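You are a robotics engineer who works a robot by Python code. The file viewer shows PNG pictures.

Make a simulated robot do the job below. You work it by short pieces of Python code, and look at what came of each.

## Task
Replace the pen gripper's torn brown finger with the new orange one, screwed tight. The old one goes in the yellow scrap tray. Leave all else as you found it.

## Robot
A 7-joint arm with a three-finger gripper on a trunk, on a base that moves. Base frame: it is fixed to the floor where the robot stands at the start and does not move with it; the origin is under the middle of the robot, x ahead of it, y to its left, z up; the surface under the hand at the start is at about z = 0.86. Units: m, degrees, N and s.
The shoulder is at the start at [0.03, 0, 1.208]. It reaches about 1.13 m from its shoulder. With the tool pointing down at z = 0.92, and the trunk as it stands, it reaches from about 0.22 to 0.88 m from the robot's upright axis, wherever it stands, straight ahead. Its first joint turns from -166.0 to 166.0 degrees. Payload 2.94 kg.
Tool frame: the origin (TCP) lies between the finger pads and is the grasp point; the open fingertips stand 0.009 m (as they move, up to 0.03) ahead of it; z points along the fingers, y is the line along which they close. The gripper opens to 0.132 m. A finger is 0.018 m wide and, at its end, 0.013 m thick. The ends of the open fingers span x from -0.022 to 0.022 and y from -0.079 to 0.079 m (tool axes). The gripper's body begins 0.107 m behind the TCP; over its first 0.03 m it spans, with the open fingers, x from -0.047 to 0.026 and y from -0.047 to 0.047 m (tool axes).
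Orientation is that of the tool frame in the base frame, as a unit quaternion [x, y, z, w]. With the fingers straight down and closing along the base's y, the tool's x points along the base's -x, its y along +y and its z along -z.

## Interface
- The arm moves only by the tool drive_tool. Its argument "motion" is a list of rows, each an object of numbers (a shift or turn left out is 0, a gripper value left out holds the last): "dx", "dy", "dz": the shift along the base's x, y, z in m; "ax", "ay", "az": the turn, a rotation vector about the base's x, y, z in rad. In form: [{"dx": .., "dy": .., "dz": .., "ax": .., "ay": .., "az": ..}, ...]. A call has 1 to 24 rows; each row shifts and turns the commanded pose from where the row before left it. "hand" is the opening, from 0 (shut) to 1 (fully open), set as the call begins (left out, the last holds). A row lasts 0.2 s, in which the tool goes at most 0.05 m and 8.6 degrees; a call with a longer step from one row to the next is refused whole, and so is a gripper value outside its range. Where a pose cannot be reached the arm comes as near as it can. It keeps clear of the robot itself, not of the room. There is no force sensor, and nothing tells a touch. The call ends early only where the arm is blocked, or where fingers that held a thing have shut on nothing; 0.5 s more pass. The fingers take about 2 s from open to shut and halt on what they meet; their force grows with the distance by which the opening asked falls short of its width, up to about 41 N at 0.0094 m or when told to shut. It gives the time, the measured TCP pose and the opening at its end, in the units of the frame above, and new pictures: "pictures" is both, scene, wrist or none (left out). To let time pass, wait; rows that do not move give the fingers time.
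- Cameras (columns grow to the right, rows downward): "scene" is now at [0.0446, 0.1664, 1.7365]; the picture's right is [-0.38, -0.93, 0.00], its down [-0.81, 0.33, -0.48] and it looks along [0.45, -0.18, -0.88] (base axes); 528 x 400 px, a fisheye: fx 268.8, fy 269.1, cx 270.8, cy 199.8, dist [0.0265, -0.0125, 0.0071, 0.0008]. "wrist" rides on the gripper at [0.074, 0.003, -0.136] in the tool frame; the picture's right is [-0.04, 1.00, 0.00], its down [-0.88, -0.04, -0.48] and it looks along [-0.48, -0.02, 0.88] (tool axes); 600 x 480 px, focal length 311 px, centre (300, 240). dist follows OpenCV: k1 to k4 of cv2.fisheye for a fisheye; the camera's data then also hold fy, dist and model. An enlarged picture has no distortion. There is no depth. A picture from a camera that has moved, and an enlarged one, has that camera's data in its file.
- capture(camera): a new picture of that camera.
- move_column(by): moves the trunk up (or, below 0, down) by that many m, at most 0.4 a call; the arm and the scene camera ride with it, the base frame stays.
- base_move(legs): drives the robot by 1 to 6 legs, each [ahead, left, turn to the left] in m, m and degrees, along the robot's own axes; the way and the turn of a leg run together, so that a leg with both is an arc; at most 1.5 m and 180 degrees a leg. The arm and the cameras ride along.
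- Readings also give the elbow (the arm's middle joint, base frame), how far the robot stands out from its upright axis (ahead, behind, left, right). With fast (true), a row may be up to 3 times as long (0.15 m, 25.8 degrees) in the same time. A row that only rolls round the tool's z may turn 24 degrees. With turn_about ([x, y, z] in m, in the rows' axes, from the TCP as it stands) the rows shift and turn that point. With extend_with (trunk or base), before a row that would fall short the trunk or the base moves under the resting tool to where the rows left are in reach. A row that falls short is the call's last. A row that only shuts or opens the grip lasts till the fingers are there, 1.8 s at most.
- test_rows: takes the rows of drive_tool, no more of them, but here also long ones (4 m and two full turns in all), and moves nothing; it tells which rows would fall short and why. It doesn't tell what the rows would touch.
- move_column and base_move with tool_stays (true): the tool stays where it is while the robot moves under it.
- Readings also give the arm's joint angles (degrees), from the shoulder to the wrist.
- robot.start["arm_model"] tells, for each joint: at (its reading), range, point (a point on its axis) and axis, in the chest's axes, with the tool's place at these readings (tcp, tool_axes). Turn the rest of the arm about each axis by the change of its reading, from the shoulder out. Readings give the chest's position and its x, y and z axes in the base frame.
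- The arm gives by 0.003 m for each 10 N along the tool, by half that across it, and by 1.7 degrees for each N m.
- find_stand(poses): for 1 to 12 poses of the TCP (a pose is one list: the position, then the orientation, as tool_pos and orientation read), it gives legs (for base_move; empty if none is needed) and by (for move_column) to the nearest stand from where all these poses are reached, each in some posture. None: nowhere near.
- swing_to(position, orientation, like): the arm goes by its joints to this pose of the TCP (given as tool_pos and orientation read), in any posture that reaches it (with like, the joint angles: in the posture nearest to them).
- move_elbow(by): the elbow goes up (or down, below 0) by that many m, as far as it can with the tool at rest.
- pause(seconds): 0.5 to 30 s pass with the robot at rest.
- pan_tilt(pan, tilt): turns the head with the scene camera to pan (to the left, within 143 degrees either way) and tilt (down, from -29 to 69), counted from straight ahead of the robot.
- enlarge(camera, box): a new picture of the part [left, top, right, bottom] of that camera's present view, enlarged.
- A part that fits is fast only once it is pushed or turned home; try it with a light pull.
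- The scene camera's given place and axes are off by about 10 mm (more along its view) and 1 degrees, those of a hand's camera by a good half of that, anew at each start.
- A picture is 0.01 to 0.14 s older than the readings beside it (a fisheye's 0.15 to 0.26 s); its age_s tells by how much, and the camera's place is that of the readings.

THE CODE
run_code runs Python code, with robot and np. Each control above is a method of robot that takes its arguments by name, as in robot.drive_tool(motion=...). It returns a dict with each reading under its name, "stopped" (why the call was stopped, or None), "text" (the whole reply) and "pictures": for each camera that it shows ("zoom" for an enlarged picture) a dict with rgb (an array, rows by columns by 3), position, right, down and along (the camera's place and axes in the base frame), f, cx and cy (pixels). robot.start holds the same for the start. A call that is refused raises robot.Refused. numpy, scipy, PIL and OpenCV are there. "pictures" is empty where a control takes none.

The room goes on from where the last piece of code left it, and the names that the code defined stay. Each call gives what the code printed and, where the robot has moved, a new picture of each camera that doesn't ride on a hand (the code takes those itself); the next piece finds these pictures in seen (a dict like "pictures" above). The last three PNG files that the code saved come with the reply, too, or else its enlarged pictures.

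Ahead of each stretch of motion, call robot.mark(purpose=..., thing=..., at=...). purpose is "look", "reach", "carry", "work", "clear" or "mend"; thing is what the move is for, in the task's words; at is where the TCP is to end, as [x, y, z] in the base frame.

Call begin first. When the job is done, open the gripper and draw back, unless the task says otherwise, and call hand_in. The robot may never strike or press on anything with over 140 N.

Request:
begin()

```text
The code runs in /workdir/runs/start0.
time: 0.0
tool_pos: [0.5591, 0.188, 1.1789]
orientation: [0.0, 1.0, -0.001, -0.001]
finger_gap: 0.1318
joint angles: [-19.4, 6.8, 21.7, 89.3, 0.0, 62.0, 19.4]
elbow: [0.1888, 0.0576, 1.6079]
trunk travel left (down, up): [-0.272, 0.268]
robot x, y, heading: [0.0005, -0.0001, -0.2]
stands out: [0.617, 0.297, 0.278, 0.27]
chest position: [0.0048, 0.003, 1.2058]
chest axes: [[1.0, 0.0, -0.0041], [0.0, 1.0, -0.0022], [0.0041, 0.0022, 1.0]]
head pan, tilt: [-22.1, 61.0]
at 0 s; pictures: scene
```

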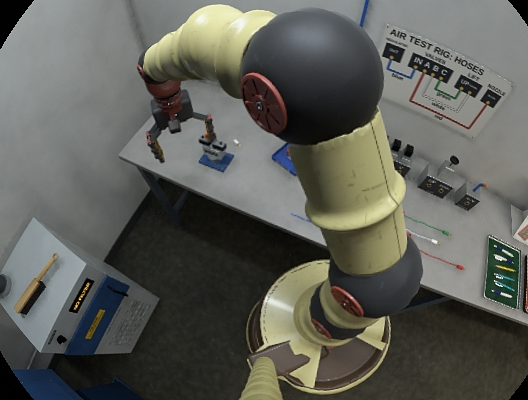

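```python
from PIL import Image
import json
print({k:(v if k!='pictures' else None) for k,v in robot.start.items()})
def save(p,name,scale=1):
    im=Image.fromarray(p['rgb'])
    if scale!=1: im=im.resize((int(im.width*scale),int(im.height*scale)),Image.LANCZOS)
    im.save(name)
r=robot.capture(camera='wrist'); w0=r['pictures']['wrist']; save(w0,'w0.png',2)
print({k:v for k,v in w0.items() if k!='rgb'})
r=robot.capture(camera='scene'); s0=r['pictures']['scene']; save(s0,'s0.png',2)
print({k:v for k,v in s0.items() if k!='rgb'})
r=robot.enlarge(camera='scene',box=[170,100,270,180]); z0=r['pictures']['zoom']; save(z0,'z0.png')
print({k:v for k,v in z0.items() if k!='rgb'}, z0['rgb'].shape)
```

```text
{'stopped': None, 'text': 'time: 0.0\ntool_pos: [0.5591, 0.188, 1.1789]\norientation: [0.0, 1.0, -0.001, -0.001]\nfinger_gap: 0.1318\njoint angles: [-19.4, 6.8, 21.7, 89.3, 0.0, 62.0, 19.4]\nelbow: [0.1888, 0.0576, 1.6079]\ntrunk travel left (down, up): [-0.272, 0.268]\nrobot x, y, heading: [0.0005, -0.0001, -0.2]\nstands out: [0.617, 0.297, 0.278, 0.27]\nchest position: [0.0048, 0.003, 1.2058]\nchest axes: [[1.0, 0.0, -0.0041], [0.0, 1.0, -0.0022], [0.0041, 0.0022, 1.0]]\nhead pan, tilt: [-22.1, 61.0]', 'time': 0.0, 'tool_pos': [0.5591, 0.188, 1.1789], 'orientation': [0.0, 1.0, -0.001, -0.001], 'finger_gap': 0.1318, 'joint angles': [-19.4, 6.8, 21.7, 89.3, 0.0, 62.0, 19.4], 'elbow': [0.1888, 0.0576, 1.6079], 'trunk travel left (down, up)': [-0.272, 0.268], 'robot x, y, heading': [0.0005, -0.0001, -0.2], 'stands out': [0.617, 0.297, 0.278, 0.27], 'chest position': [0.0048, 0.003, 1.2058], 'chest axes': [[1.0, 0.0, -0.0041], [0.0, 1.0, -0.0022], [0.0041, 0.0022, 1.0]], 'head pan, tilt': [-22.1, 61.0], 'pictures': None, 'arm_model': {'at': [-19.37, 6.84, 21.7, 89.32, 0.0, 61.96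, 19.36], 'range': [[-164.0, 164.0], [-84.0, 118.0], [-26.0, 95.0], [2.0, 147.0], [-164.0, 164.0], [-115.0, 115.0], [-172.0, 172.0]], 'point': [[0.0258, -0.0023, -0.1768], [0.025, -0.0027, 0.0012], [0.0492, 0.0057, 0.2233], [0.1837, 0.0528, 0.4005], [0.3124, 0.0981, 0.3762], [0.547, 0.1807, 0.2462], [0.5475, 0.1809, 0.1762]], 'axis': [[0.0041, 0.0022, -1.0], [-0.3317, 0.9434, 0.0007], [-0.3317, 0.9434, 0.0007], [-0.3317, 0.9434, 0.0007], [0.836, 0.2942, -0.4632], [-0.3316, 0.9434, 0.0008], [0.0071, 0.0033, -1.0]], 'slides': [False, False, False, False, False, False, False], 'tcp': [0.5489, 0.1815, -0.0218], 'tool_axes': [[-1.0, 0.0, -0.0071], [-0.0001, 1.0, 0.0033], [0.0071, 0.0033, -1.0]]}}
{'position': array([0.4853, 0.1907, 1.3142]), 'right': array([ 0.0432,  0.9991, -0.0012]), 'down': array([ 0.8796, -0.0375,  0.4742]), 'along': array([ 0.4737, -0.0216, -0.8804]), 'f': 311.0, 'cx': 300.0, 'cy': 240.0, 'age_s': 0.037}
{'position': array([0.0446, 0.1664, 1.7365]), 'right': array([-0.3759, -0.9267,  0.0036]), 'down': array([-0.8123,  0.3276, -0.4825]), 'along': array([ 0.4459, -0.1843, -0.8759]), 'f': 268.8, 'cx': 270.8, 'cy': 199.8, 'fy': 269.1, 'dist': array([ 0.0265, -0.0125,  0.0071,  0.0008]), 'model': 'fisheye', 'age_s': 0.202}
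{'position': array([0.0446, 0.1664, 1.7365]), 'right': array([-0.3759, -0.9267,  0.0036]), 'down': array([-0.8123,  0.3276, -0.4825]), 'along': array([ 0.4459, -0.1843, -0.8759]), 'f': 1294.0, 'cx': 531.5, 'cy': 574.5, 'age_s': 0.202} (528, 528, 3)
at 0 s; pictures: w0.png, s0.png, z0.png
```

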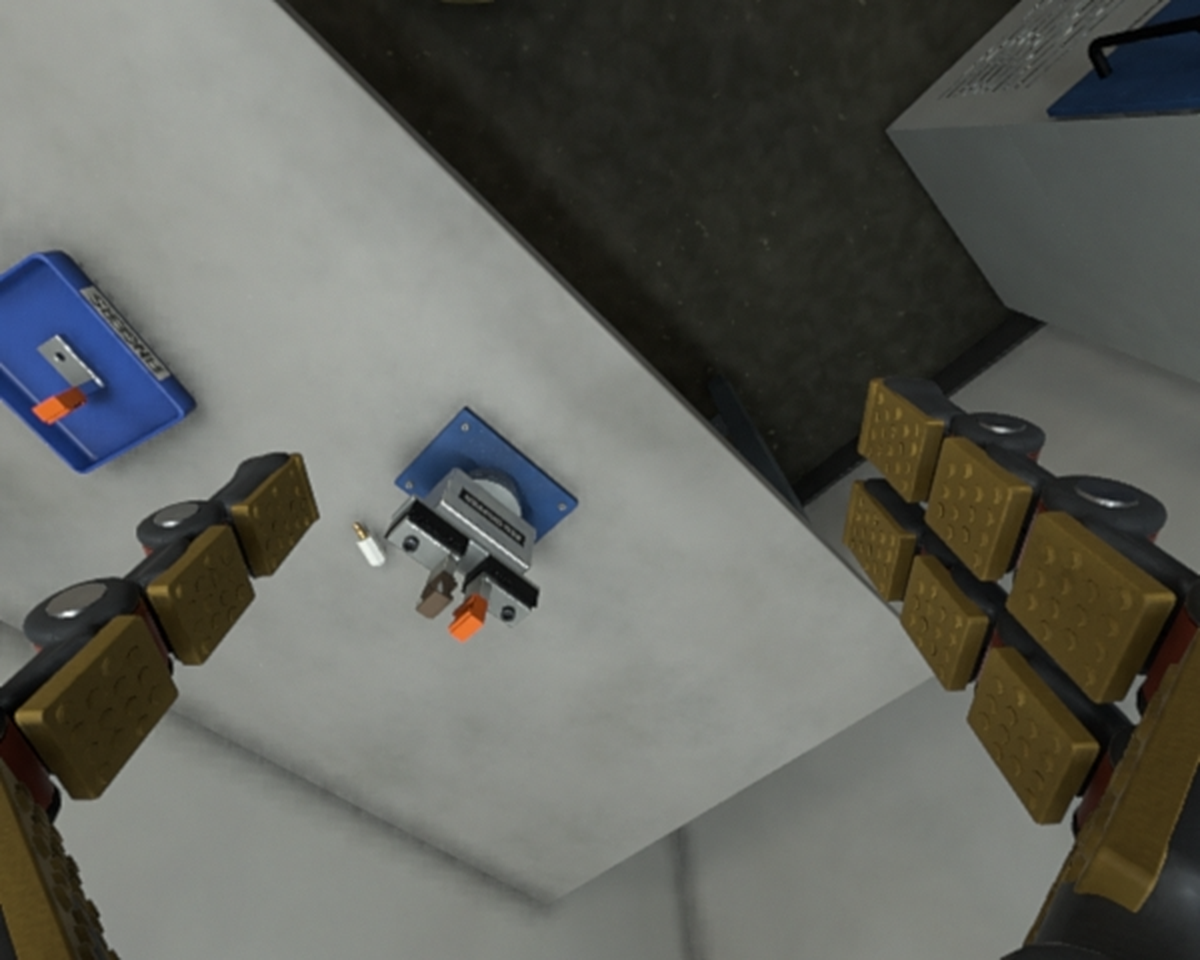

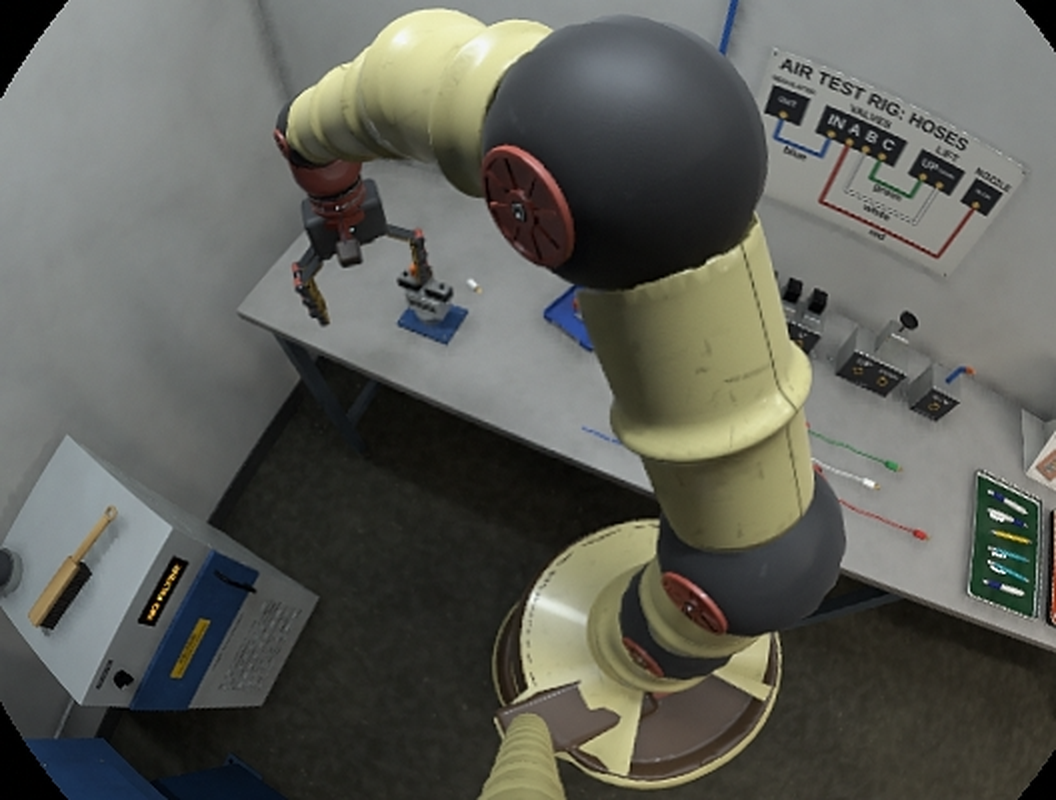

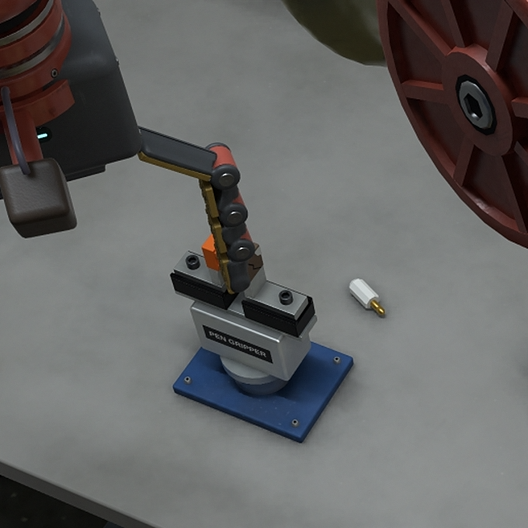

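```python
def zoom(cam,box,name,scale=1.6):
    r=robot.enlarge(camera=cam,box=box); z=r['pictures']['zoom']; save(z,name,scale); 
    print(name,z['rgb'].shape,z['f'],z['cx'],z['cy'])
    return z
zA=zoom('wrist',[185,235,285,335],'a.png',2)
zB=zoom('wrist',[0,120,120,240],'b.png',2)
zC=zoom('wrist',[150,240,230,304],'c.png',2)
```

```text
a.png (480, 600, 3) 1492.9 612.0 24.0
b.png (480, 600, 3) 1244.1 1200.0 480.0
c.png (480, 600, 3) 2332.7 1125.0 0.0
at 0 s; pictures: a.png, b.png, c.png
```

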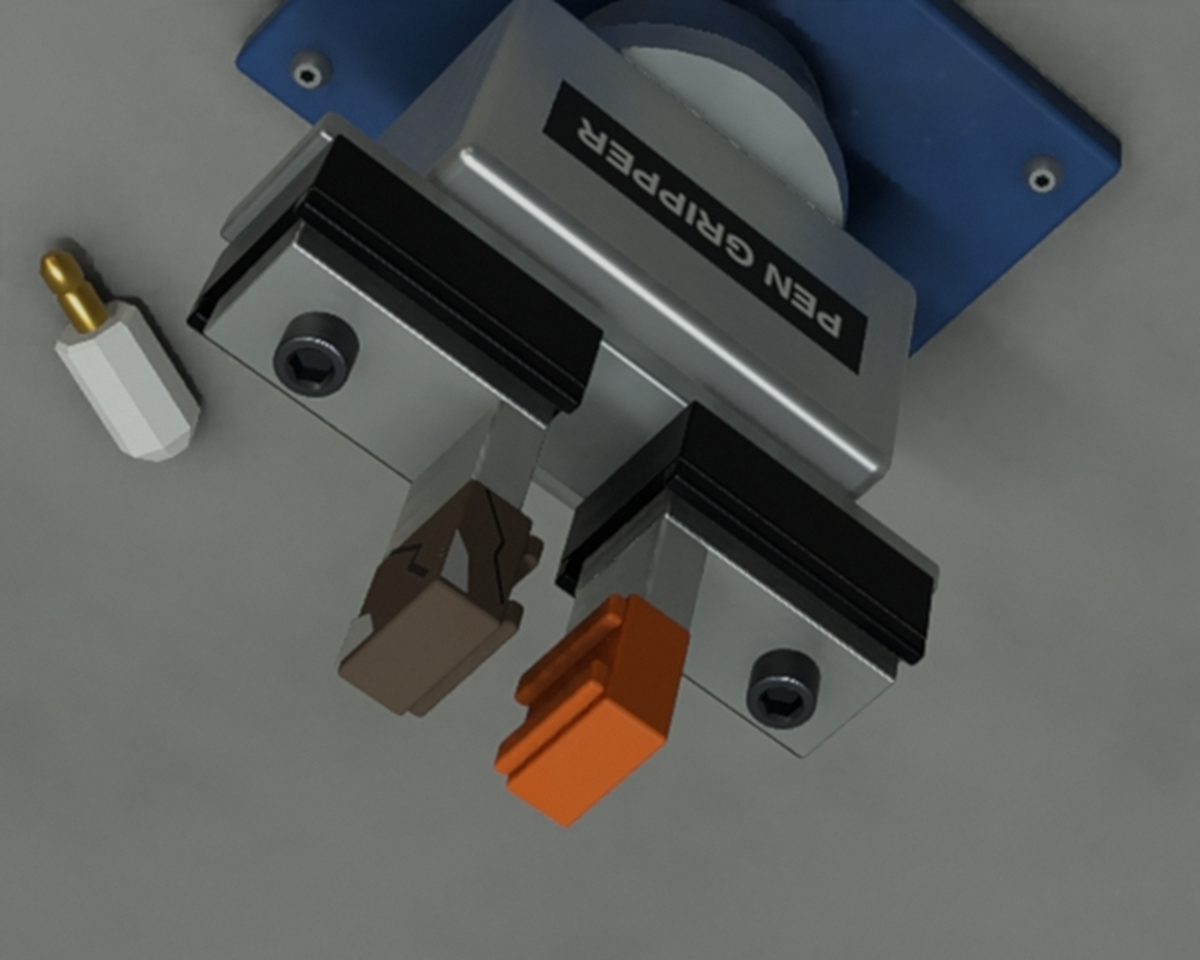

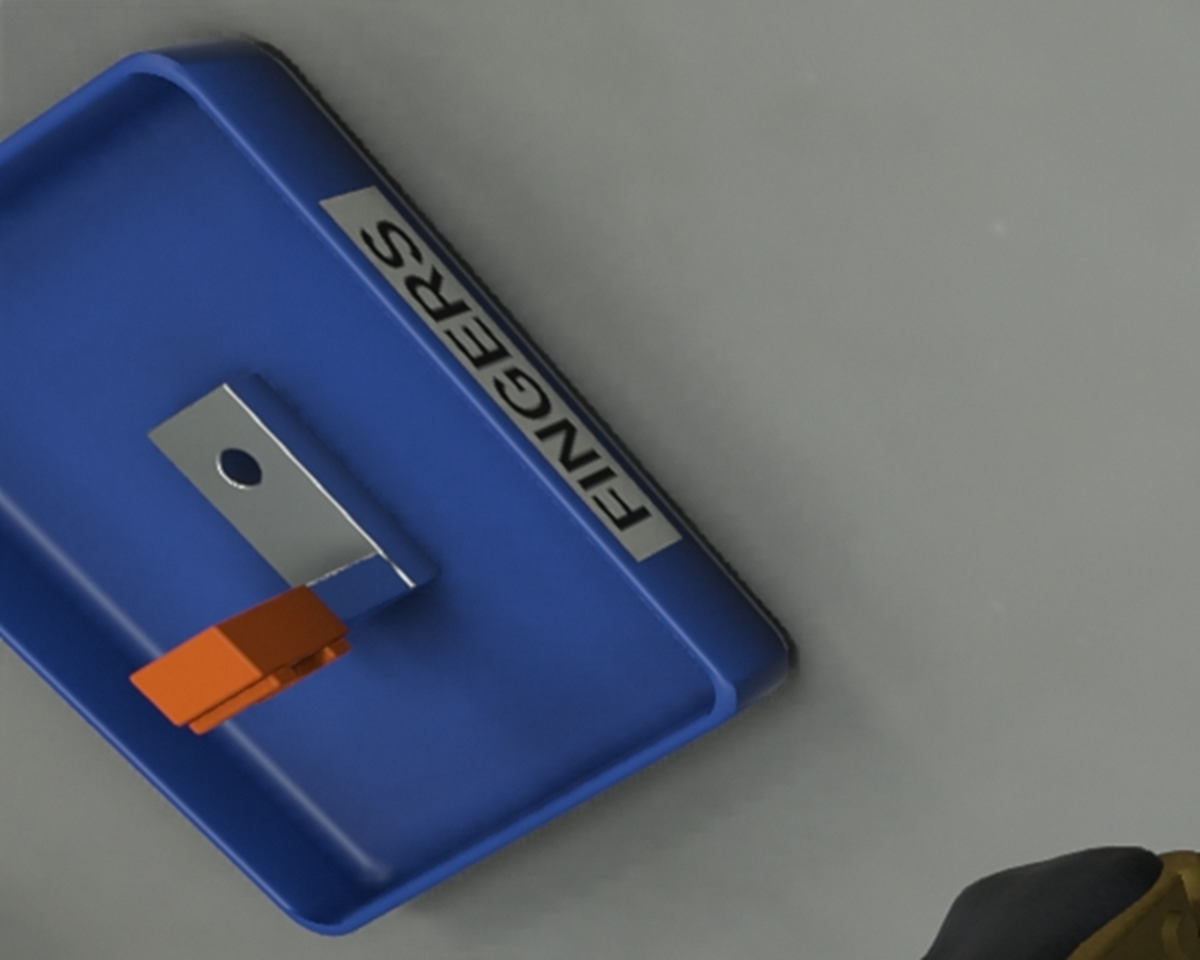

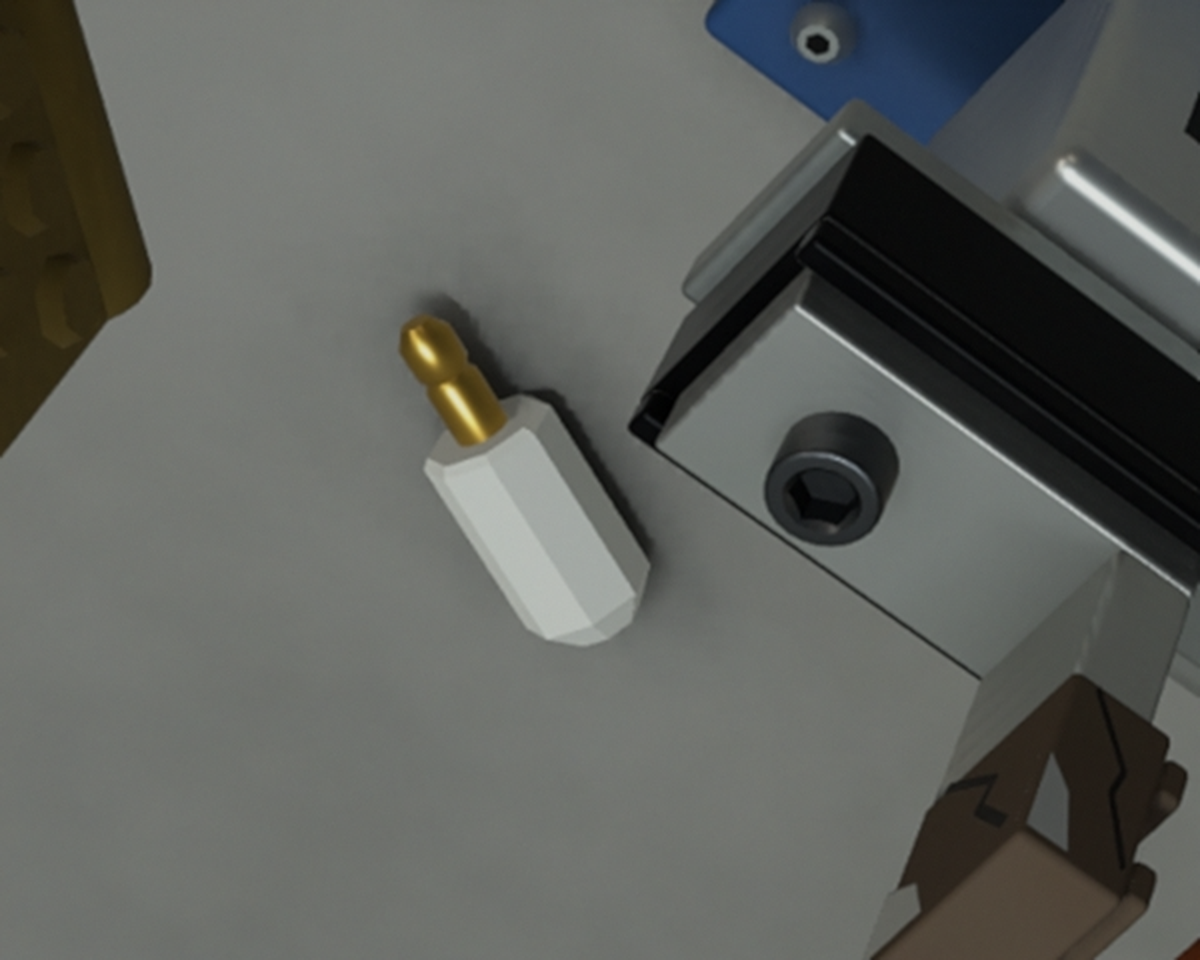

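```python
zD=zoom('scene',[380,110,528,260],'a.png',2)
zE=zoom('scene',[400,200,528,330],'b.png',2)
zF=zoom('scene',[240,110,350,240],'c.png',2)
```

```text
a.png (528, 528, 3) 519.5 -223.0 309.6
b.png (528, 528, 3) 514.7 -266.9 62.7
c.png (528, 528, 3) 1034.3 162.9 367.8
at 0 s; pictures: a.png, b.png, c.png
```

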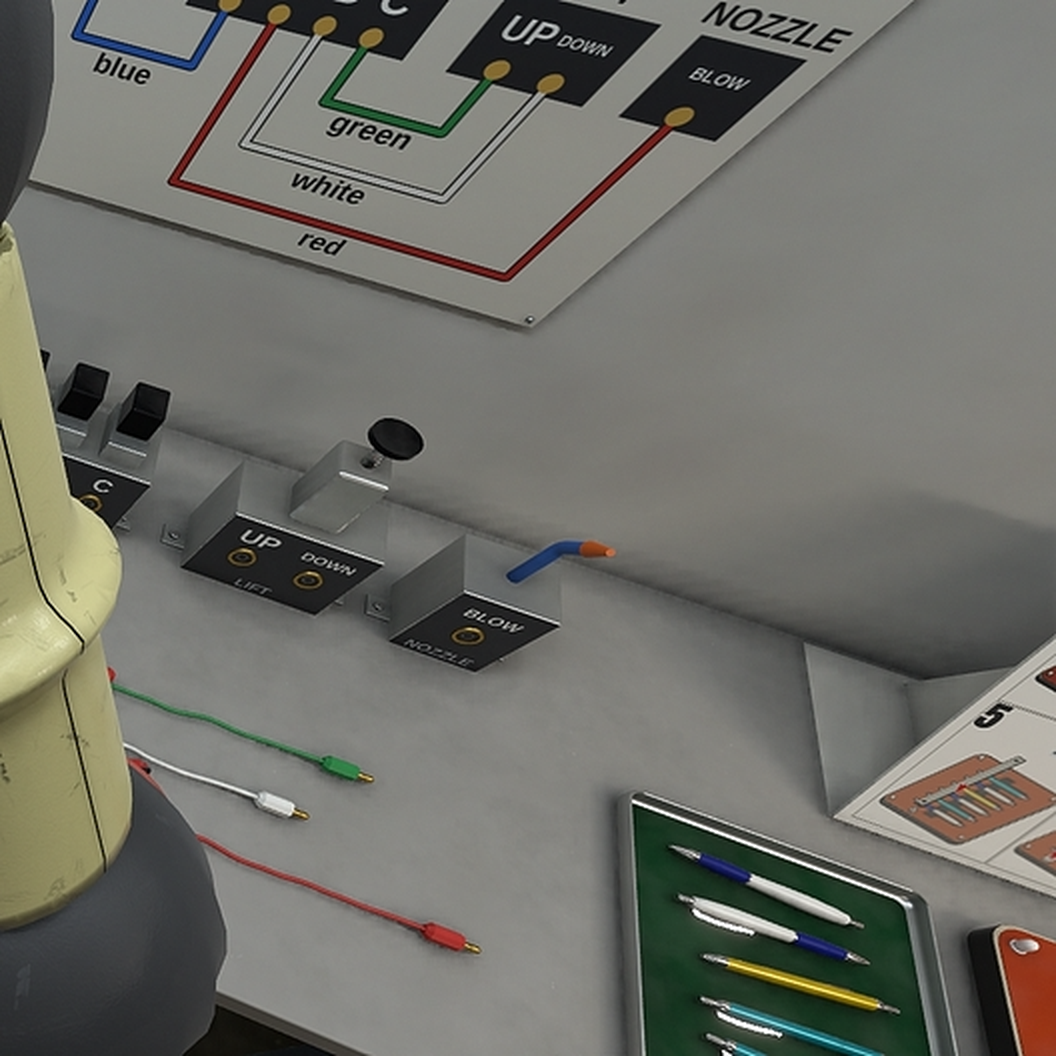

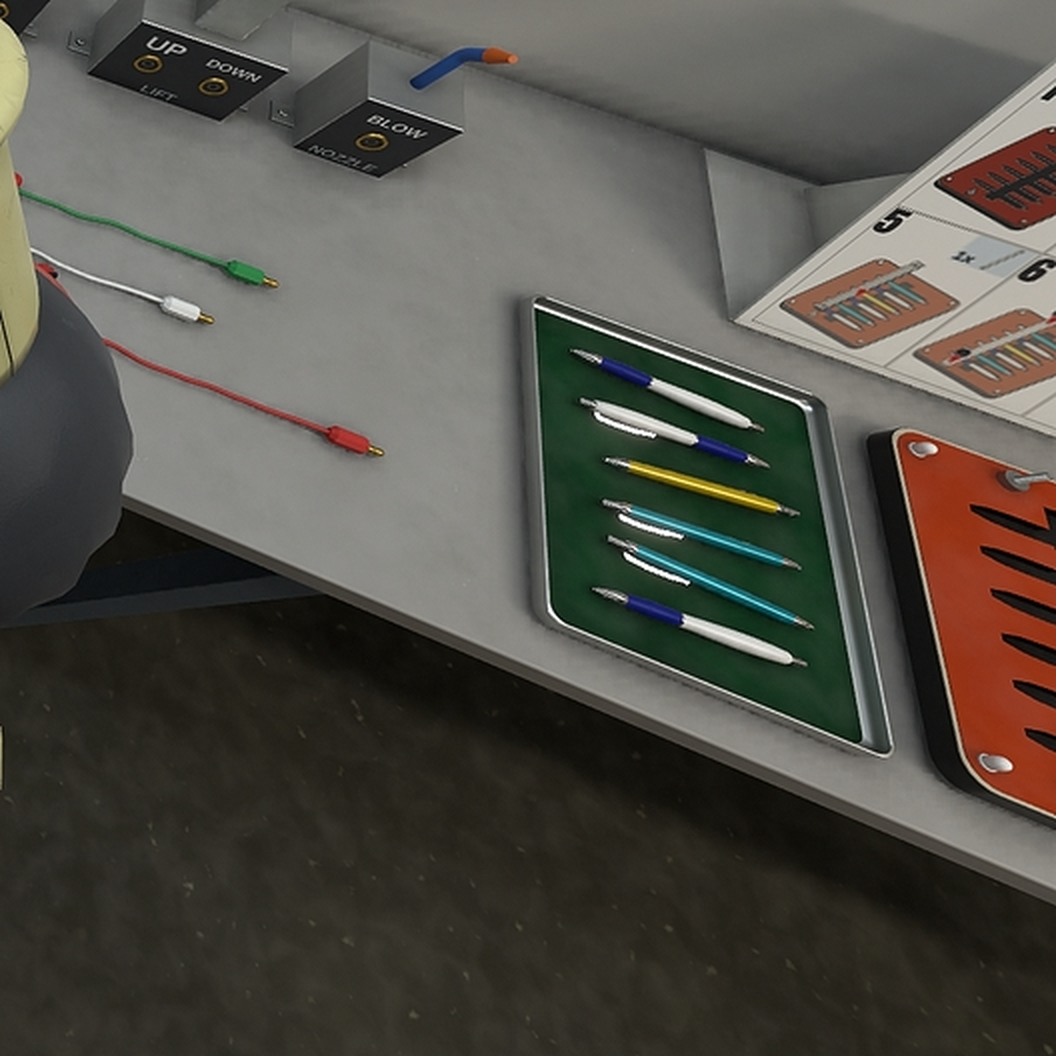

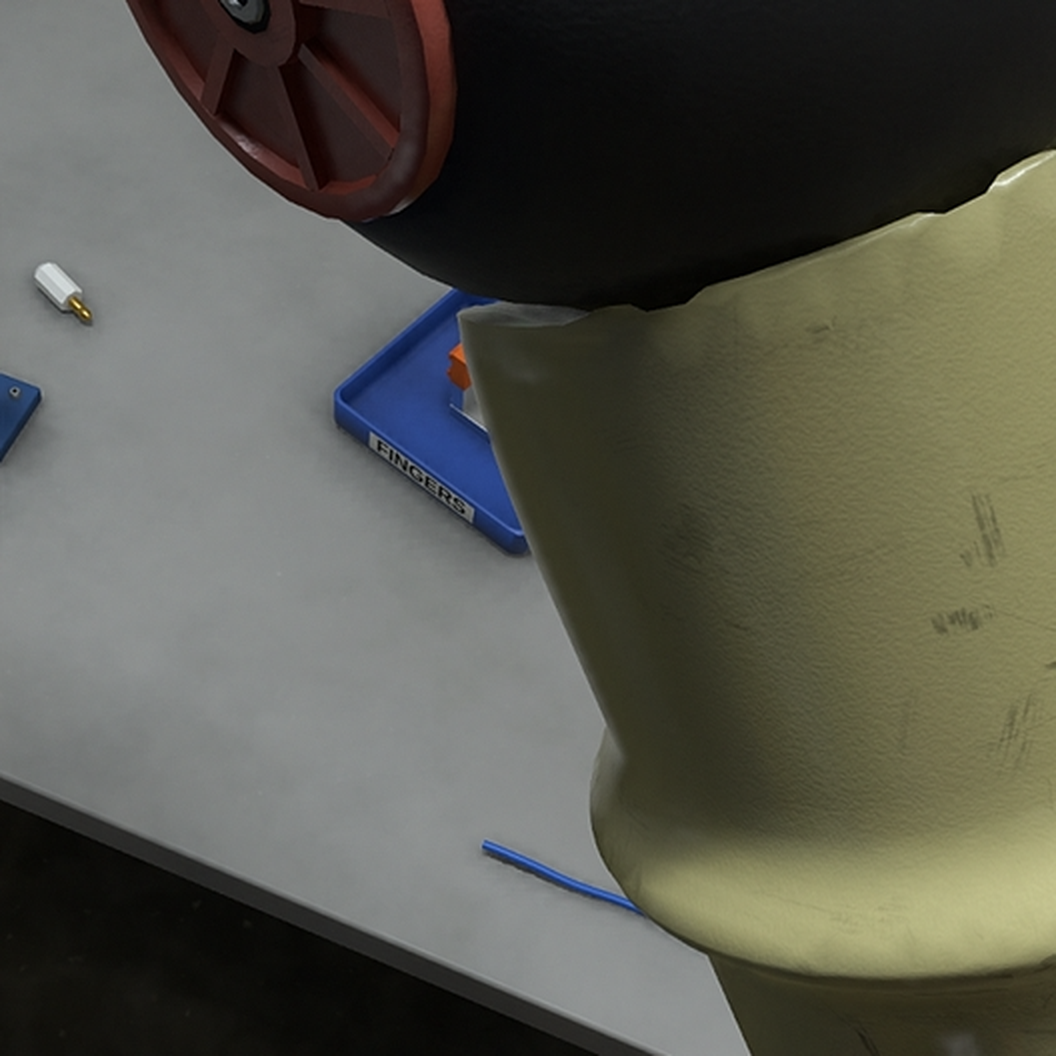

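```python
import cv2
from scipy.spatial.transform import Rotation as Rot
np.set_printoptions(precision=4,suppress=True)
def ray(p,u,v,s=1):
    # u,v in px of picture scaled by s
    u=u/s; v=v/s
    if p.get('model')=='fisheye':
        K=np.array([[p['f'],0,p['cx']],[0,p['fy'],p['cy']],[0,0,1]])
        x,y=cv2.fisheye.undistortPoints(np.array([[[u,v]]],float),K,np.array(p['dist']))[0,0]
    else:
        x=(u-p['cx'])/p['f']; y=(v-p['cy'])/p['f']
    d=x*np.array(p['right'])+y*np.array(p['down'])+np.array(p['along'])
    return np.array(p['position']),d/np.linalg.norm(d)
def onz(p,u,v,z,s=1):
    o,d=ray(p,u,v,s); return o+d*(z-o[2])/d[2]
def tri(rays):
    A=np.zeros((3,3));b=np.zeros(3)
    for o,d in rays:
        M=np.eye(3)-np.outer(d,d);A+=M;b+=M@o
    X=np.linalg.solve(A,b)
    return X,[round(float(np.linalg.norm((np.eye(3)-np.outer(d,d))@(X-o))),4) for o,d in rays]
def proj(p,X,s=1):
    d=np.array(X)-p['position']; x=d@p['right'];y=d@p['down'];z=d@p['along']
    if p.get('model')=='fisheye':
        K=np.array([[p['f'],0,p['cx']],[0,p['fy'],p['cy']],[0,0,1]])
        return cv2.fisheye.distortPoints(np.array([[[x/z,y/z]]]),K,np.array(p['dist']))[0,0]*s
    return np.array([p['cx']+p['f']*x/z,p['cy']+p['f']*y/z])*s
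print('screw brown',tri([ray(zA,311,366,2),ray(z0,286,295)]))
print('screw orange',tri([ray(zA,781,701,2),ray(z0,192,259)]))
print('base bolt1',tri([ray(zA,309,74,2),ray(z0,337,358)]))
print('base bolt?',tri([ray(zA,1042,179,2),ray(z0,187,380)]))
print('plug tip',tri([ray(zA,50,255,2),ray(z0,384,316)]))
for n,uv in dict(e1=(275,0),e2=(800,510),tray1=(55,250),tray2=(195,405),tray3=(85,470),b1=(466,407),b2=(579,503),b3=(395,484),corner=(550,900),c2=(930,680)).items():
    print(n,onz(w0,*uv,0.86,2))
for uv in [(120,157),(330,250),(527,322),(290,148),(400,170),(330,130),(380,110),(405,215)]:
    print(uv,onz(s0,*uv,0.86))
```

```text
screw brown (array([0.6433, 0.0966, 1.073 ]), [0.0031, 0.0031])
screw orange (array([0.6415, 0.1489, 1.1282]), [0.0015, 0.0015])
base bolt1 (array([0.6639, 0.0667, 0.9713]), [0.0054, 0.0054])
base bolt? (array([0.6678, 0.1692, 0.9952]), [0.011, 0.011])
plug tip (array([0.6959, 0.0208, 0.9623]), [0.0044, 0.0044])
e1 [0.4023 0.003  0.86  ]
e2 [0.7659 0.3484 0.86  ]
tray1 [ 0.5329 -0.1896  0.86  ]
tray2 [ 0.6499 -0.133   0.86  ]
tray3 [ 0.7023 -0.2436  0.86  ]
b1 [0.6606 0.0779 0.86  ]
b2 [0.751  0.1608 0.86  ]
b3 [0.7262 0.0088 0.86  ]
corner [1.3483 0.0875 0.86  ]
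c2 [0.9712 0.5002 0.86  ]
(120, 157) [0.9595 0.5423 0.86  ]
(330, 250) [ 0.2307 -0.1335  0.86  ]
(527, 322) [-0.4629 -0.8032  0.86  ]
(290, 148) [ 0.6918 -0.1872  0.86  ]
(400, 170) [ 0.418  -0.5915  0.86  ]
(330, 130) [ 0.7251 -0.403   0.86  ]
(380, 110) [ 0.7673 -0.7331  0.86  ]
(405, 215) [ 0.2311 -0.4803  0.86  ]
at 0 s; pictures: none, as the robot has not moved
```

```python
for uv in [(302,441),(174,390),(354,360),(384,316)]:
    print(uv,onz(z0,*uv,0.86), ray(z0,*uv)[1])
print(onz(zA,50,255,0.865,2),ray(zA,50,255,2)[1])
print(onz(s0,446/2,343/2,0.86))
print(onz(zF,335,420,0.86,2),onz(zF,520,553,0.86,2))
print(onz(zB,795,655,0.86,2),onz(zB,255,38,0.86,2))
print({k:v for k,v in zA.items() if k!='rgb'})
```

```text
(302, 441) [0.6769 0.1094 0.86  ] [ 0.5842 -0.0526 -0.8099]
(174, 390) [0.7665 0.1935 0.86  ] [ 0.6356  0.0239 -0.7717]
(354, 360) [0.7403 0.0437 0.86  ] [ 0.618  -0.109  -0.7786]
(384, 316) [0.7762 0.0044 0.86  ] [ 0.6345 -0.1404 -0.7601]
[ 0.7598 -0.0305  0.865 ] [ 0.4808 -0.3873 -0.7867]
[0.6822 0.1109 0.86  ]
[ 0.6653 -0.0941  0.86  ] [ 0.5521 -0.1495  0.86  ]
[ 0.649  -0.1297  0.86  ] [ 0.5329 -0.1834  0.86  ]
{'position': array([0.4853, 0.1907, 1.3142]), 'right': array([ 0.0432,  0.9991, -0.0012]), 'down': array([ 0.8796, -0.0375,  0.4742]), 'along': array([ 0.4737, -0.0216, -0.8804]), 'f': 1492.9, 'cx': 612.0, 'cy': 24.0, 'age_s': 0.037}
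at 0 s; pictures: none, as the robot has not moved
```

```python
R0=Rot.from_quat([0,1,0,0])
def Ryaw(a): return Rot.from_euler('z',a,degrees=True)*R0
state={'r':robot.start}
LOG=[]
def pose(r=None):
    r=r or state['r']; return np.array(r['tool_pos']),Rot.from_quat(r['orientation'])
def yaw_of(R):
    m=(R*R0.inv()).as_matrix(); return np.degrees(np.arctan2(m[1,0],m[0,0]))
def show(r):
    p,R=pose(r); print('t',r['time'],'pos',p,'yaw %.2f'%yaw_of(R),'z',R.as_matrix()[:,2],'gap',r['finger_gap'],'q',r['joint angles'],'stopped',r['stopped'])
def mkrow(d,a):
    return dict(dx=float(d[0]),dy=float(d[1]),dz=float(d[2]),ax=float(a[0]),ay=float(a[1]),az=float(a[2]))
def rows_to(p0,Ra,p1,Rb,step=0.045,astep=8.0,n=None):
    d=np.array(p1)-p0; a=(Rb*Ra.inv()).as_rotvec()
    n=n or max(1,int(np.ceil(max(np.linalg.norm(d)/step,np.degrees(np.linalg.norm(a))/astep))))
    return [mkrow(d/n,a/n) for _ in range(n)]
def drive(rows,**kw):
    r=robot.drive_tool(motion=rows,**kw); state['r']=r; show(r); return r
def snap(name=None,s=2,cam='wrist'):
    r=robot.capture(camera=cam); p=r['pictures'][cam]; p['pose']=pose()
    if name: save(p,name,s)
    return p
def zoom(cam,box,name=None,scale=2):
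    r=robot.enlarge(camera=cam,box=[int(round(b)) for b in box]); z=r['pictures']['zoom']; z['pose']=pose()
    if name: save(z,name,scale)
    return z
for p in (w0,zA,zB,zC): p['pose']=pose()
# keep sharp tiles of the start view for calibration
zA2=zoom('wrist',[190,195,300,283],'a.png')
p0,Ra=pose()
tgt=np.array([0.46,-0.19,1.18])
robot.mark(purpose='look',thing='hex key and yellow scrap tray',at=tgt.tolist())
r=drive(rows_to(p0,Ra,tgt,Ryaw(-47)))
w1=snap('w1.png')
```

```text
t 2.4 pos [ 0.4628 -0.1913  1.1785] yaw -46.77 z [ 0.0016  0.0037 -1.    ] gap 0.1318 q [24.2, -5.2, 24.5, 102.0, 0.3, 58.4, 22.4] stopped None
at 2 s; pictures: scene, a.png, w1.png
```

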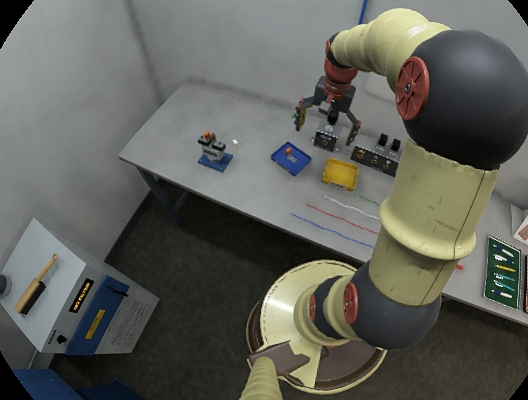

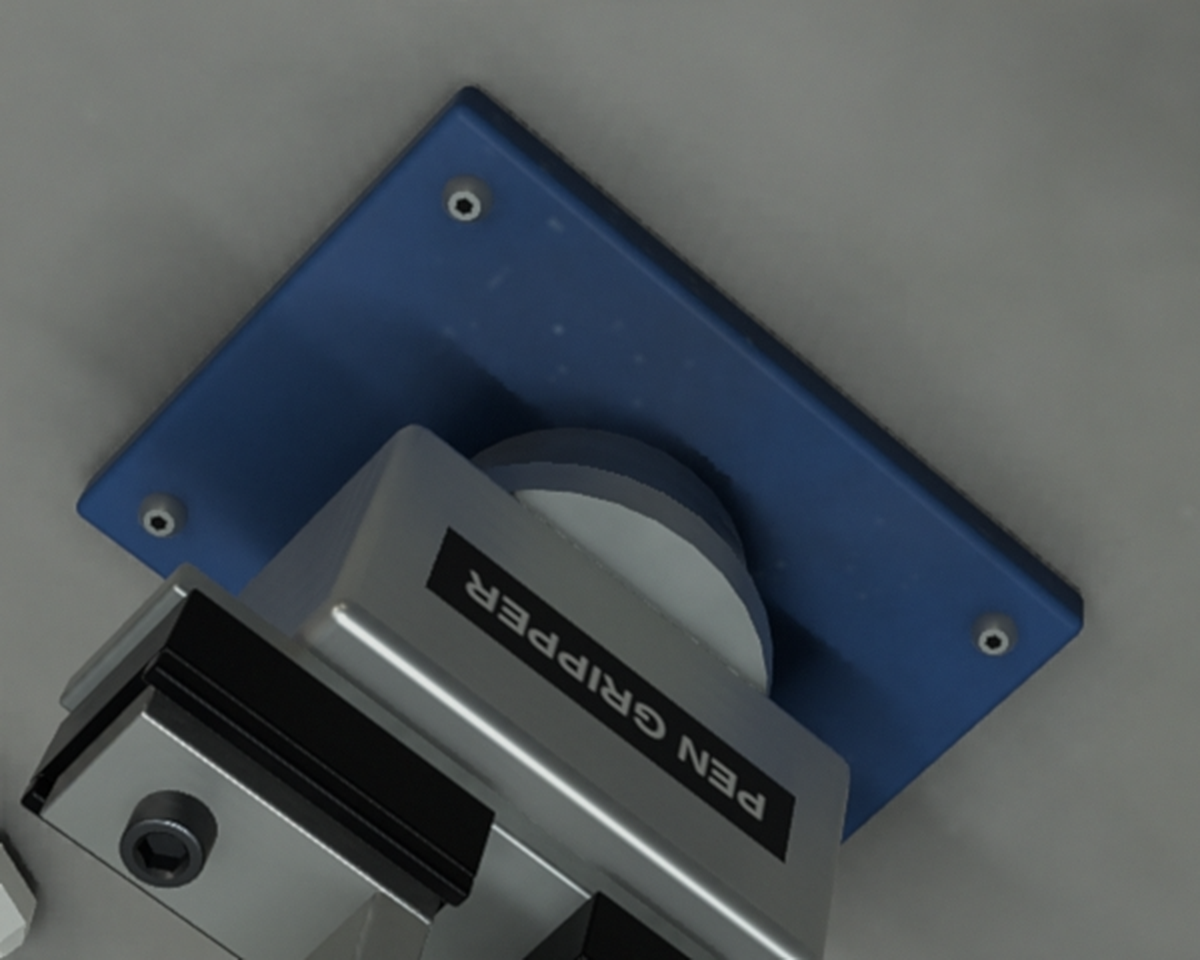

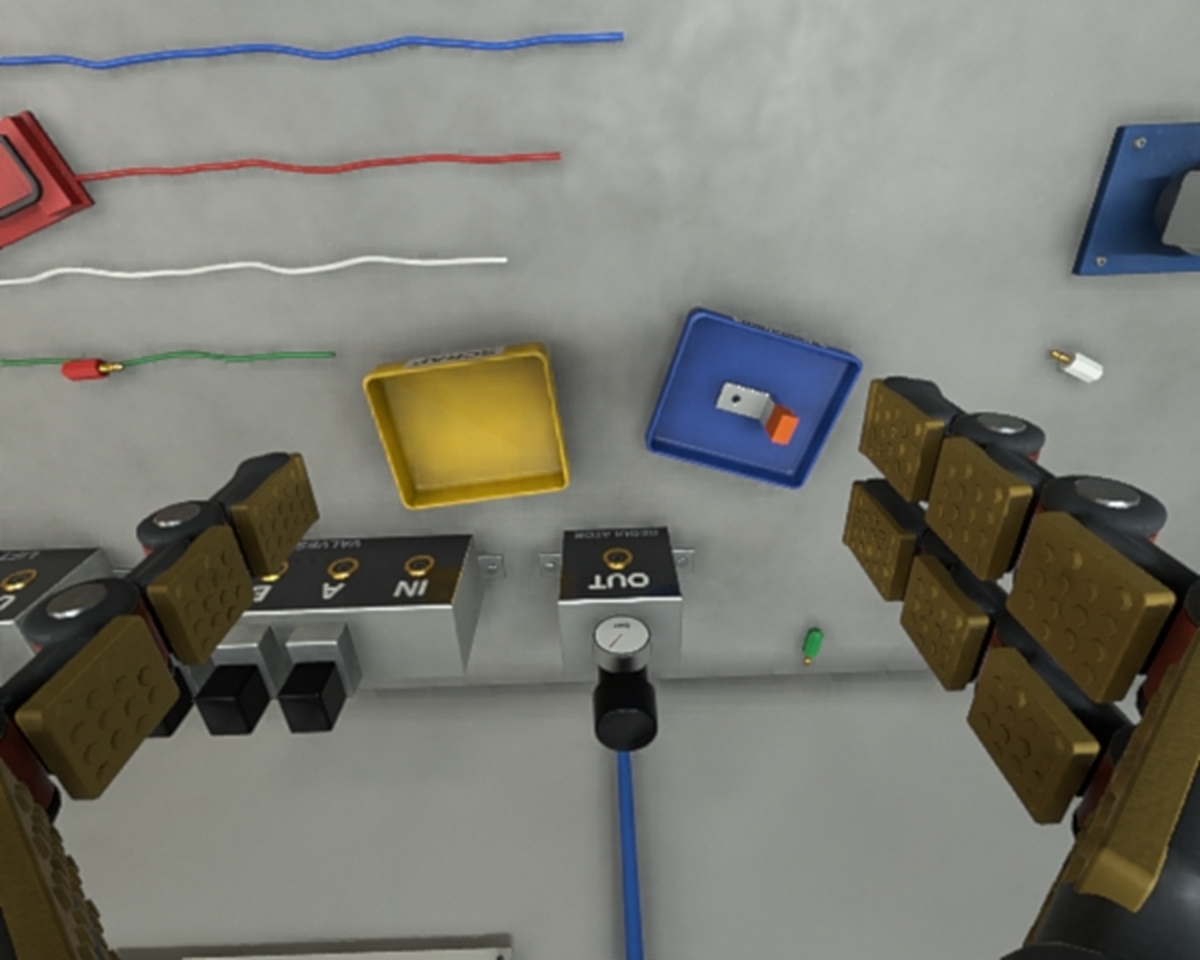

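```python
z1k=zoom('wrist',[0,45,100,125],'a.png')
z1f=zoom('wrist',[330,165,430,245],'b.png')
z1b=zoom('wrist',[490,55,600,143],'c.png')
z1p=zoom('wrist',[500,145,600,225])
for uv in [(25,112),(93,203),(0,248),(35,190),(465,430),(755,400)]:
    print(uv,onz(w1,*uv,0.87,2))
```

```text
(25, 112) [ 0.1383 -0.3519  0.87  ]
(93, 203) [ 0.188  -0.3764  0.87  ]
(0, 248) [ 0.1507 -0.445   0.87  ]
(35, 190) [ 0.157  -0.3929  0.87  ]
(465, 430) [ 0.464  -0.3518  0.87  ]
(755, 400) [ 0.6166 -0.1883  0.87  ]
at 2 s; pictures: a.png, b.png, c.png
```

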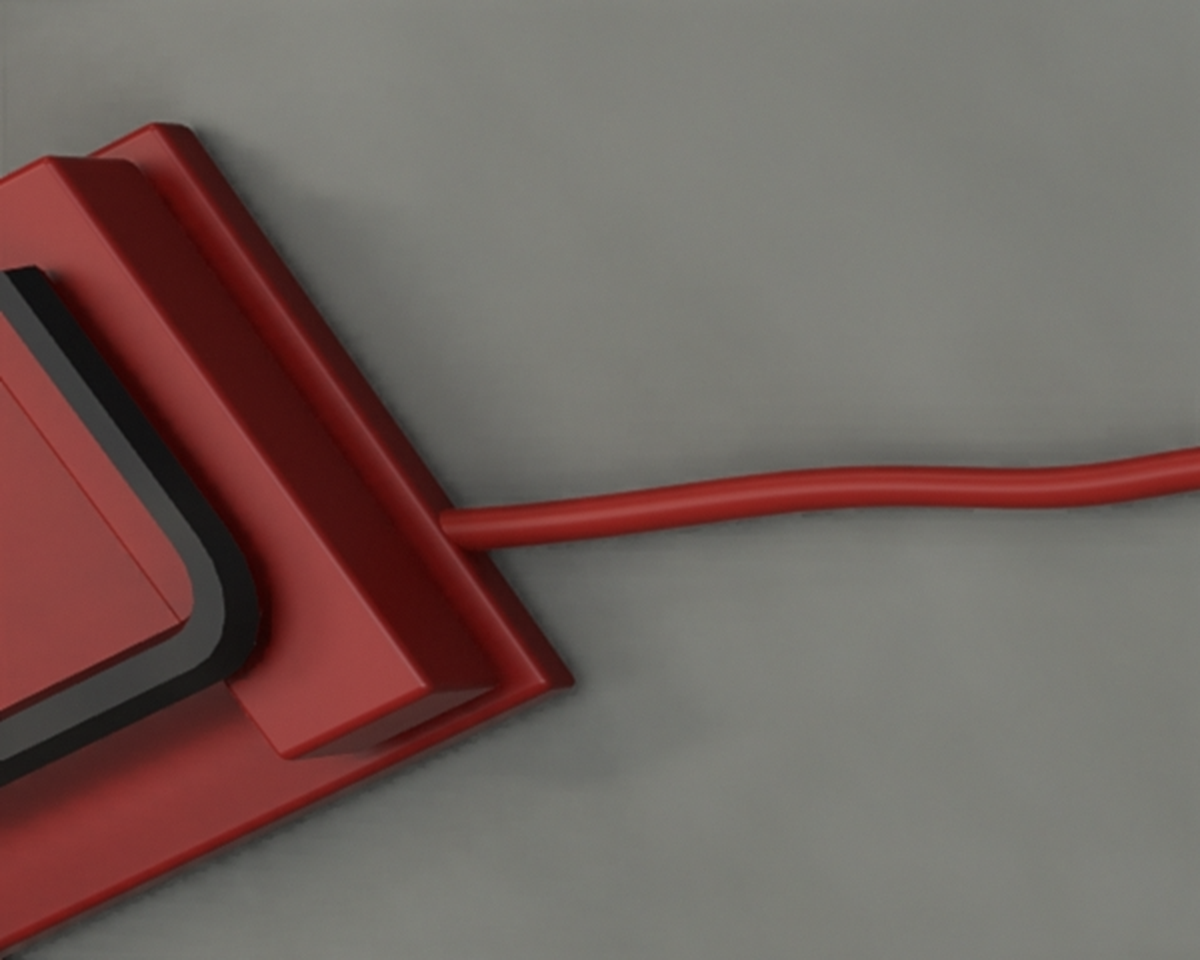

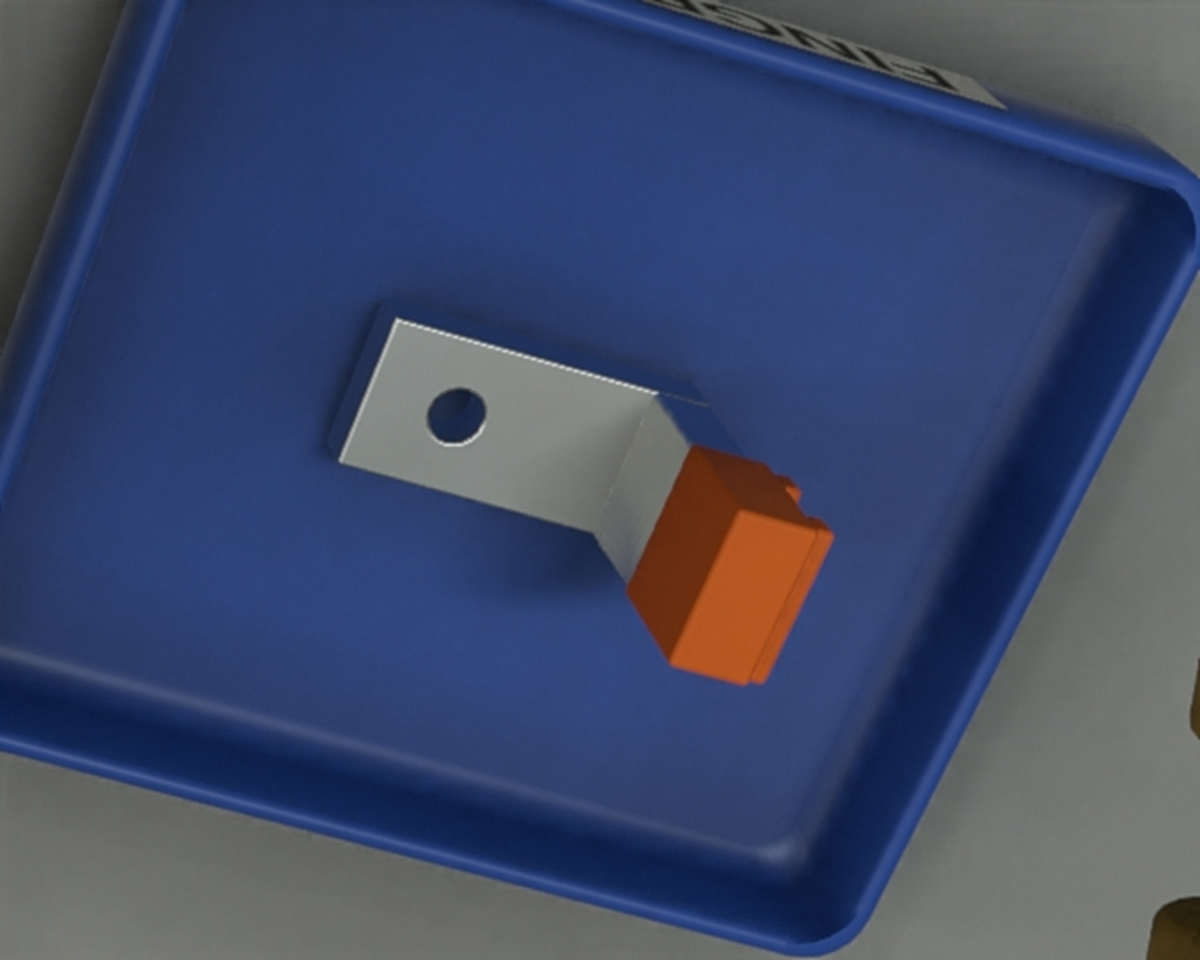

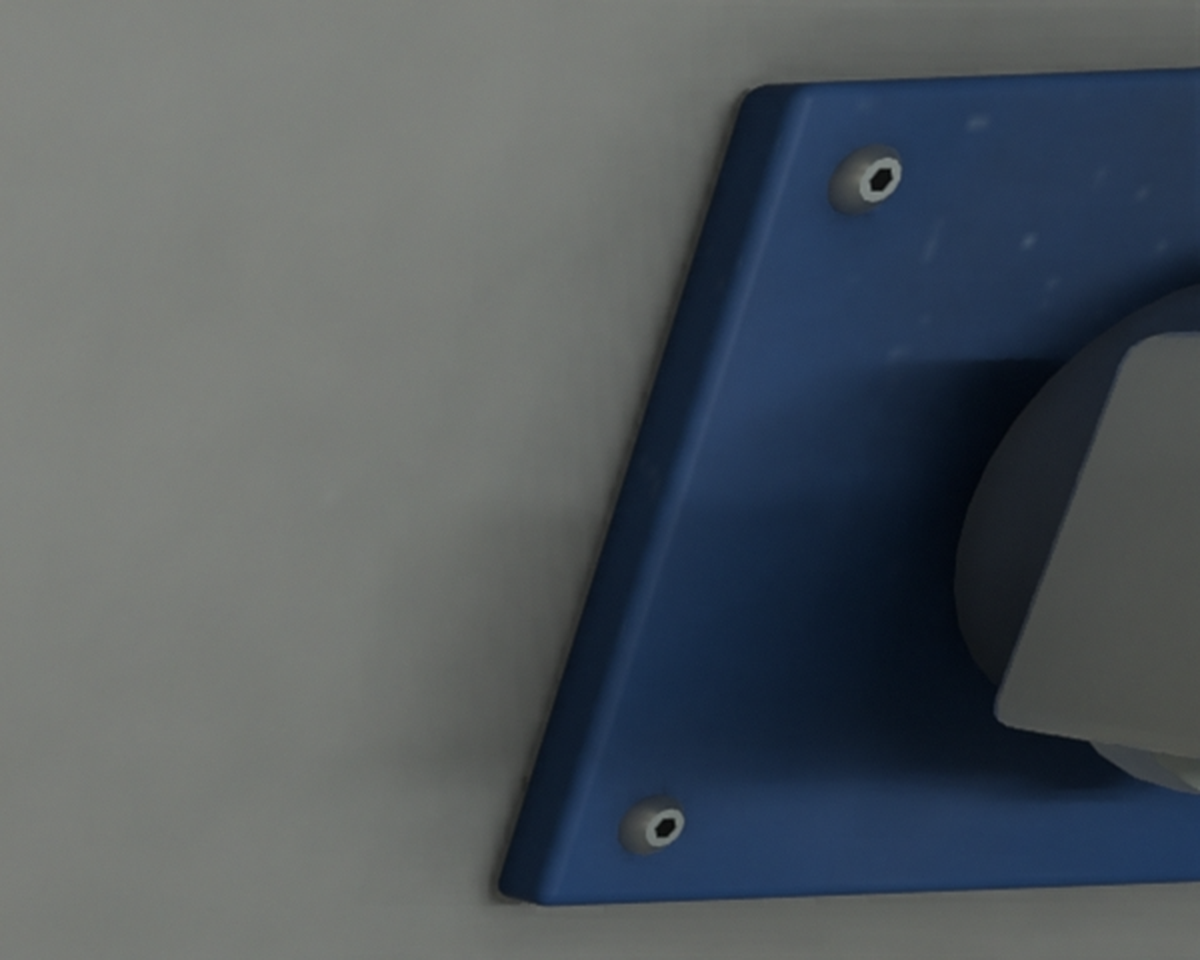

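```python
OBS={}
def ob(name,p,u,v,s=2): OBS.setdefault(name,[]).append((p,u/s,v/s))
ob('boltA',zA2,464,205);ob('boltA',z1b,881,180)
ob('boltB',zA2,158,522);ob('boltB',z1b,665,828)
ob('nf_c1',zB,225,384);ob('nf_c1',z1f,397,319)
ob('nf_c2',zB,148,434);ob('nf_c2',z1f,341,461)
ob('nf_hole',zB,240,468);ob('nf_hole',z1f,457,417)
ob('nf_t1',zB,216,626);ob('nf_t1',z1f,740,511)
ob('nf_t2',zB,129,679);ob('nf_t2',z1f,671,665)
ob('nf_t3',zB,180,726);ob('nf_t3',z1f,747,686)
ob('nf_u1',zB,378,553);ob('nf_u1',z1f,657,393)
ob('nf_u2',zB,414,587);ob('nf_u2',z1f,710,406)
ob('nf_s1',zB,306,586);ob('nf_s1',z1f,694,446)
P={}
for k,v in OBS.items():
    P[k],e=tri([ray(*o) for o in v]); print(k,P[k],e)
for a,b in [('nf_c1','nf_c2'),('nf_c1','nf_u1'),('nf_c1','nf_u2'),('nf_t1','nf_t2'),('nf_t2','nf_t3')]: print(a,b,np.linalg.norm(P[a]-P[b]),P[b]-P[a])
for uv in [(20,270),(215,560),(200,670),(0,755),(50,158),(428,688),(285,757)]:
    print(uv,onz(z1k,*uv,0.89,2))
```

```text
boltA [0.6673 0.0807 0.8826] [0.0009, 0.0009]
boltB [0.7144 0.0294 0.8834] [0.0013, 0.0013]
nf_c1 [ 0.5845 -0.1913  0.8873] [0.001, 0.001]
nf_c2 [ 0.5924 -0.2083  0.8877] [0.0011, 0.0011]
nf_hole [ 0.5992 -0.1952  0.8875] [0.0011, 0.0011]
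nf_t1 [ 0.6151 -0.177   0.9254] [0.0011, 0.0011]
nf_t2 [ 0.6232 -0.1947  0.9264] [0.0013, 0.0013]
nf_t3 [ 0.6322 -0.1909  0.9257] [0.0013, 0.0013]
nf_u1 [ 0.6153 -0.1773  0.8878] [0.0013, 0.0013]
nf_u2 [ 0.6221 -0.1743  0.8868] [0.0014, 0.0014]
nf_s1 [ 0.6153 -0.1772  0.9052] [0.0012, 0.0012]
nf_c1 nf_c2 0.018820249741021283 [ 0.0079 -0.0171  0.0004]
nf_c1 nf_u1 0.03382902007984095 [0.0308 0.014  0.0005]
nf_c1 nf_u2 0.04120804751442398 [ 0.0376  0.0169 -0.0005]
nf_t1 nf_t2 0.01947790077326392 [ 0.0081 -0.0177  0.001 ]
nf_t2 nf_t3 0.009803162033856713 [ 0.009   0.0038 -0.0008]
(20, 270) [ 0.1448 -0.3628  0.89  ]
(215, 560) [ 0.1678 -0.3771  0.89  ]
(200, 670) [ 0.1699 -0.3888  0.89  ]
(0, 755) [ 0.1568 -0.4109  0.89  ]
(50, 158) [ 0.144  -0.3508  0.89  ]
(428, 688) [ 0.1883 -0.3753  0.89  ]
(285, 757) [ 0.1793 -0.3917  0.89  ]
at 2 s; pictures: none, as the robot has not moved
```

```python
def Rt(yaw,tilt=0):
    # tilt>0: the fingers lean toward the tool's +x side
    return Ryaw(yaw)*Rot.from_euler('y',tilt,degrees=True)
print(Rt(61,15).as_matrix())
z1r=zoom('wrist',[0,145,100,225])
z1y=zoom('wrist',[170,160,300,264])
p0,Ra=pose()
tgt=np.array([0.175,-0.385,1.04])
rows=rows_to(p0,Ra,tgt,Rt(61,15),astep=6.5)
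t=robot.test_rows(motion=rows); print(len(rows),t['text'])
```

```text
[[-0.4683 -0.8746 -0.1255]
 [-0.8448  0.4848 -0.2264]
 [ 0.2588  0.     -0.9659]]
17 every row is in reach
at 2 s; pictures: scene, 019_zoom.png, 020_zoom.png
```

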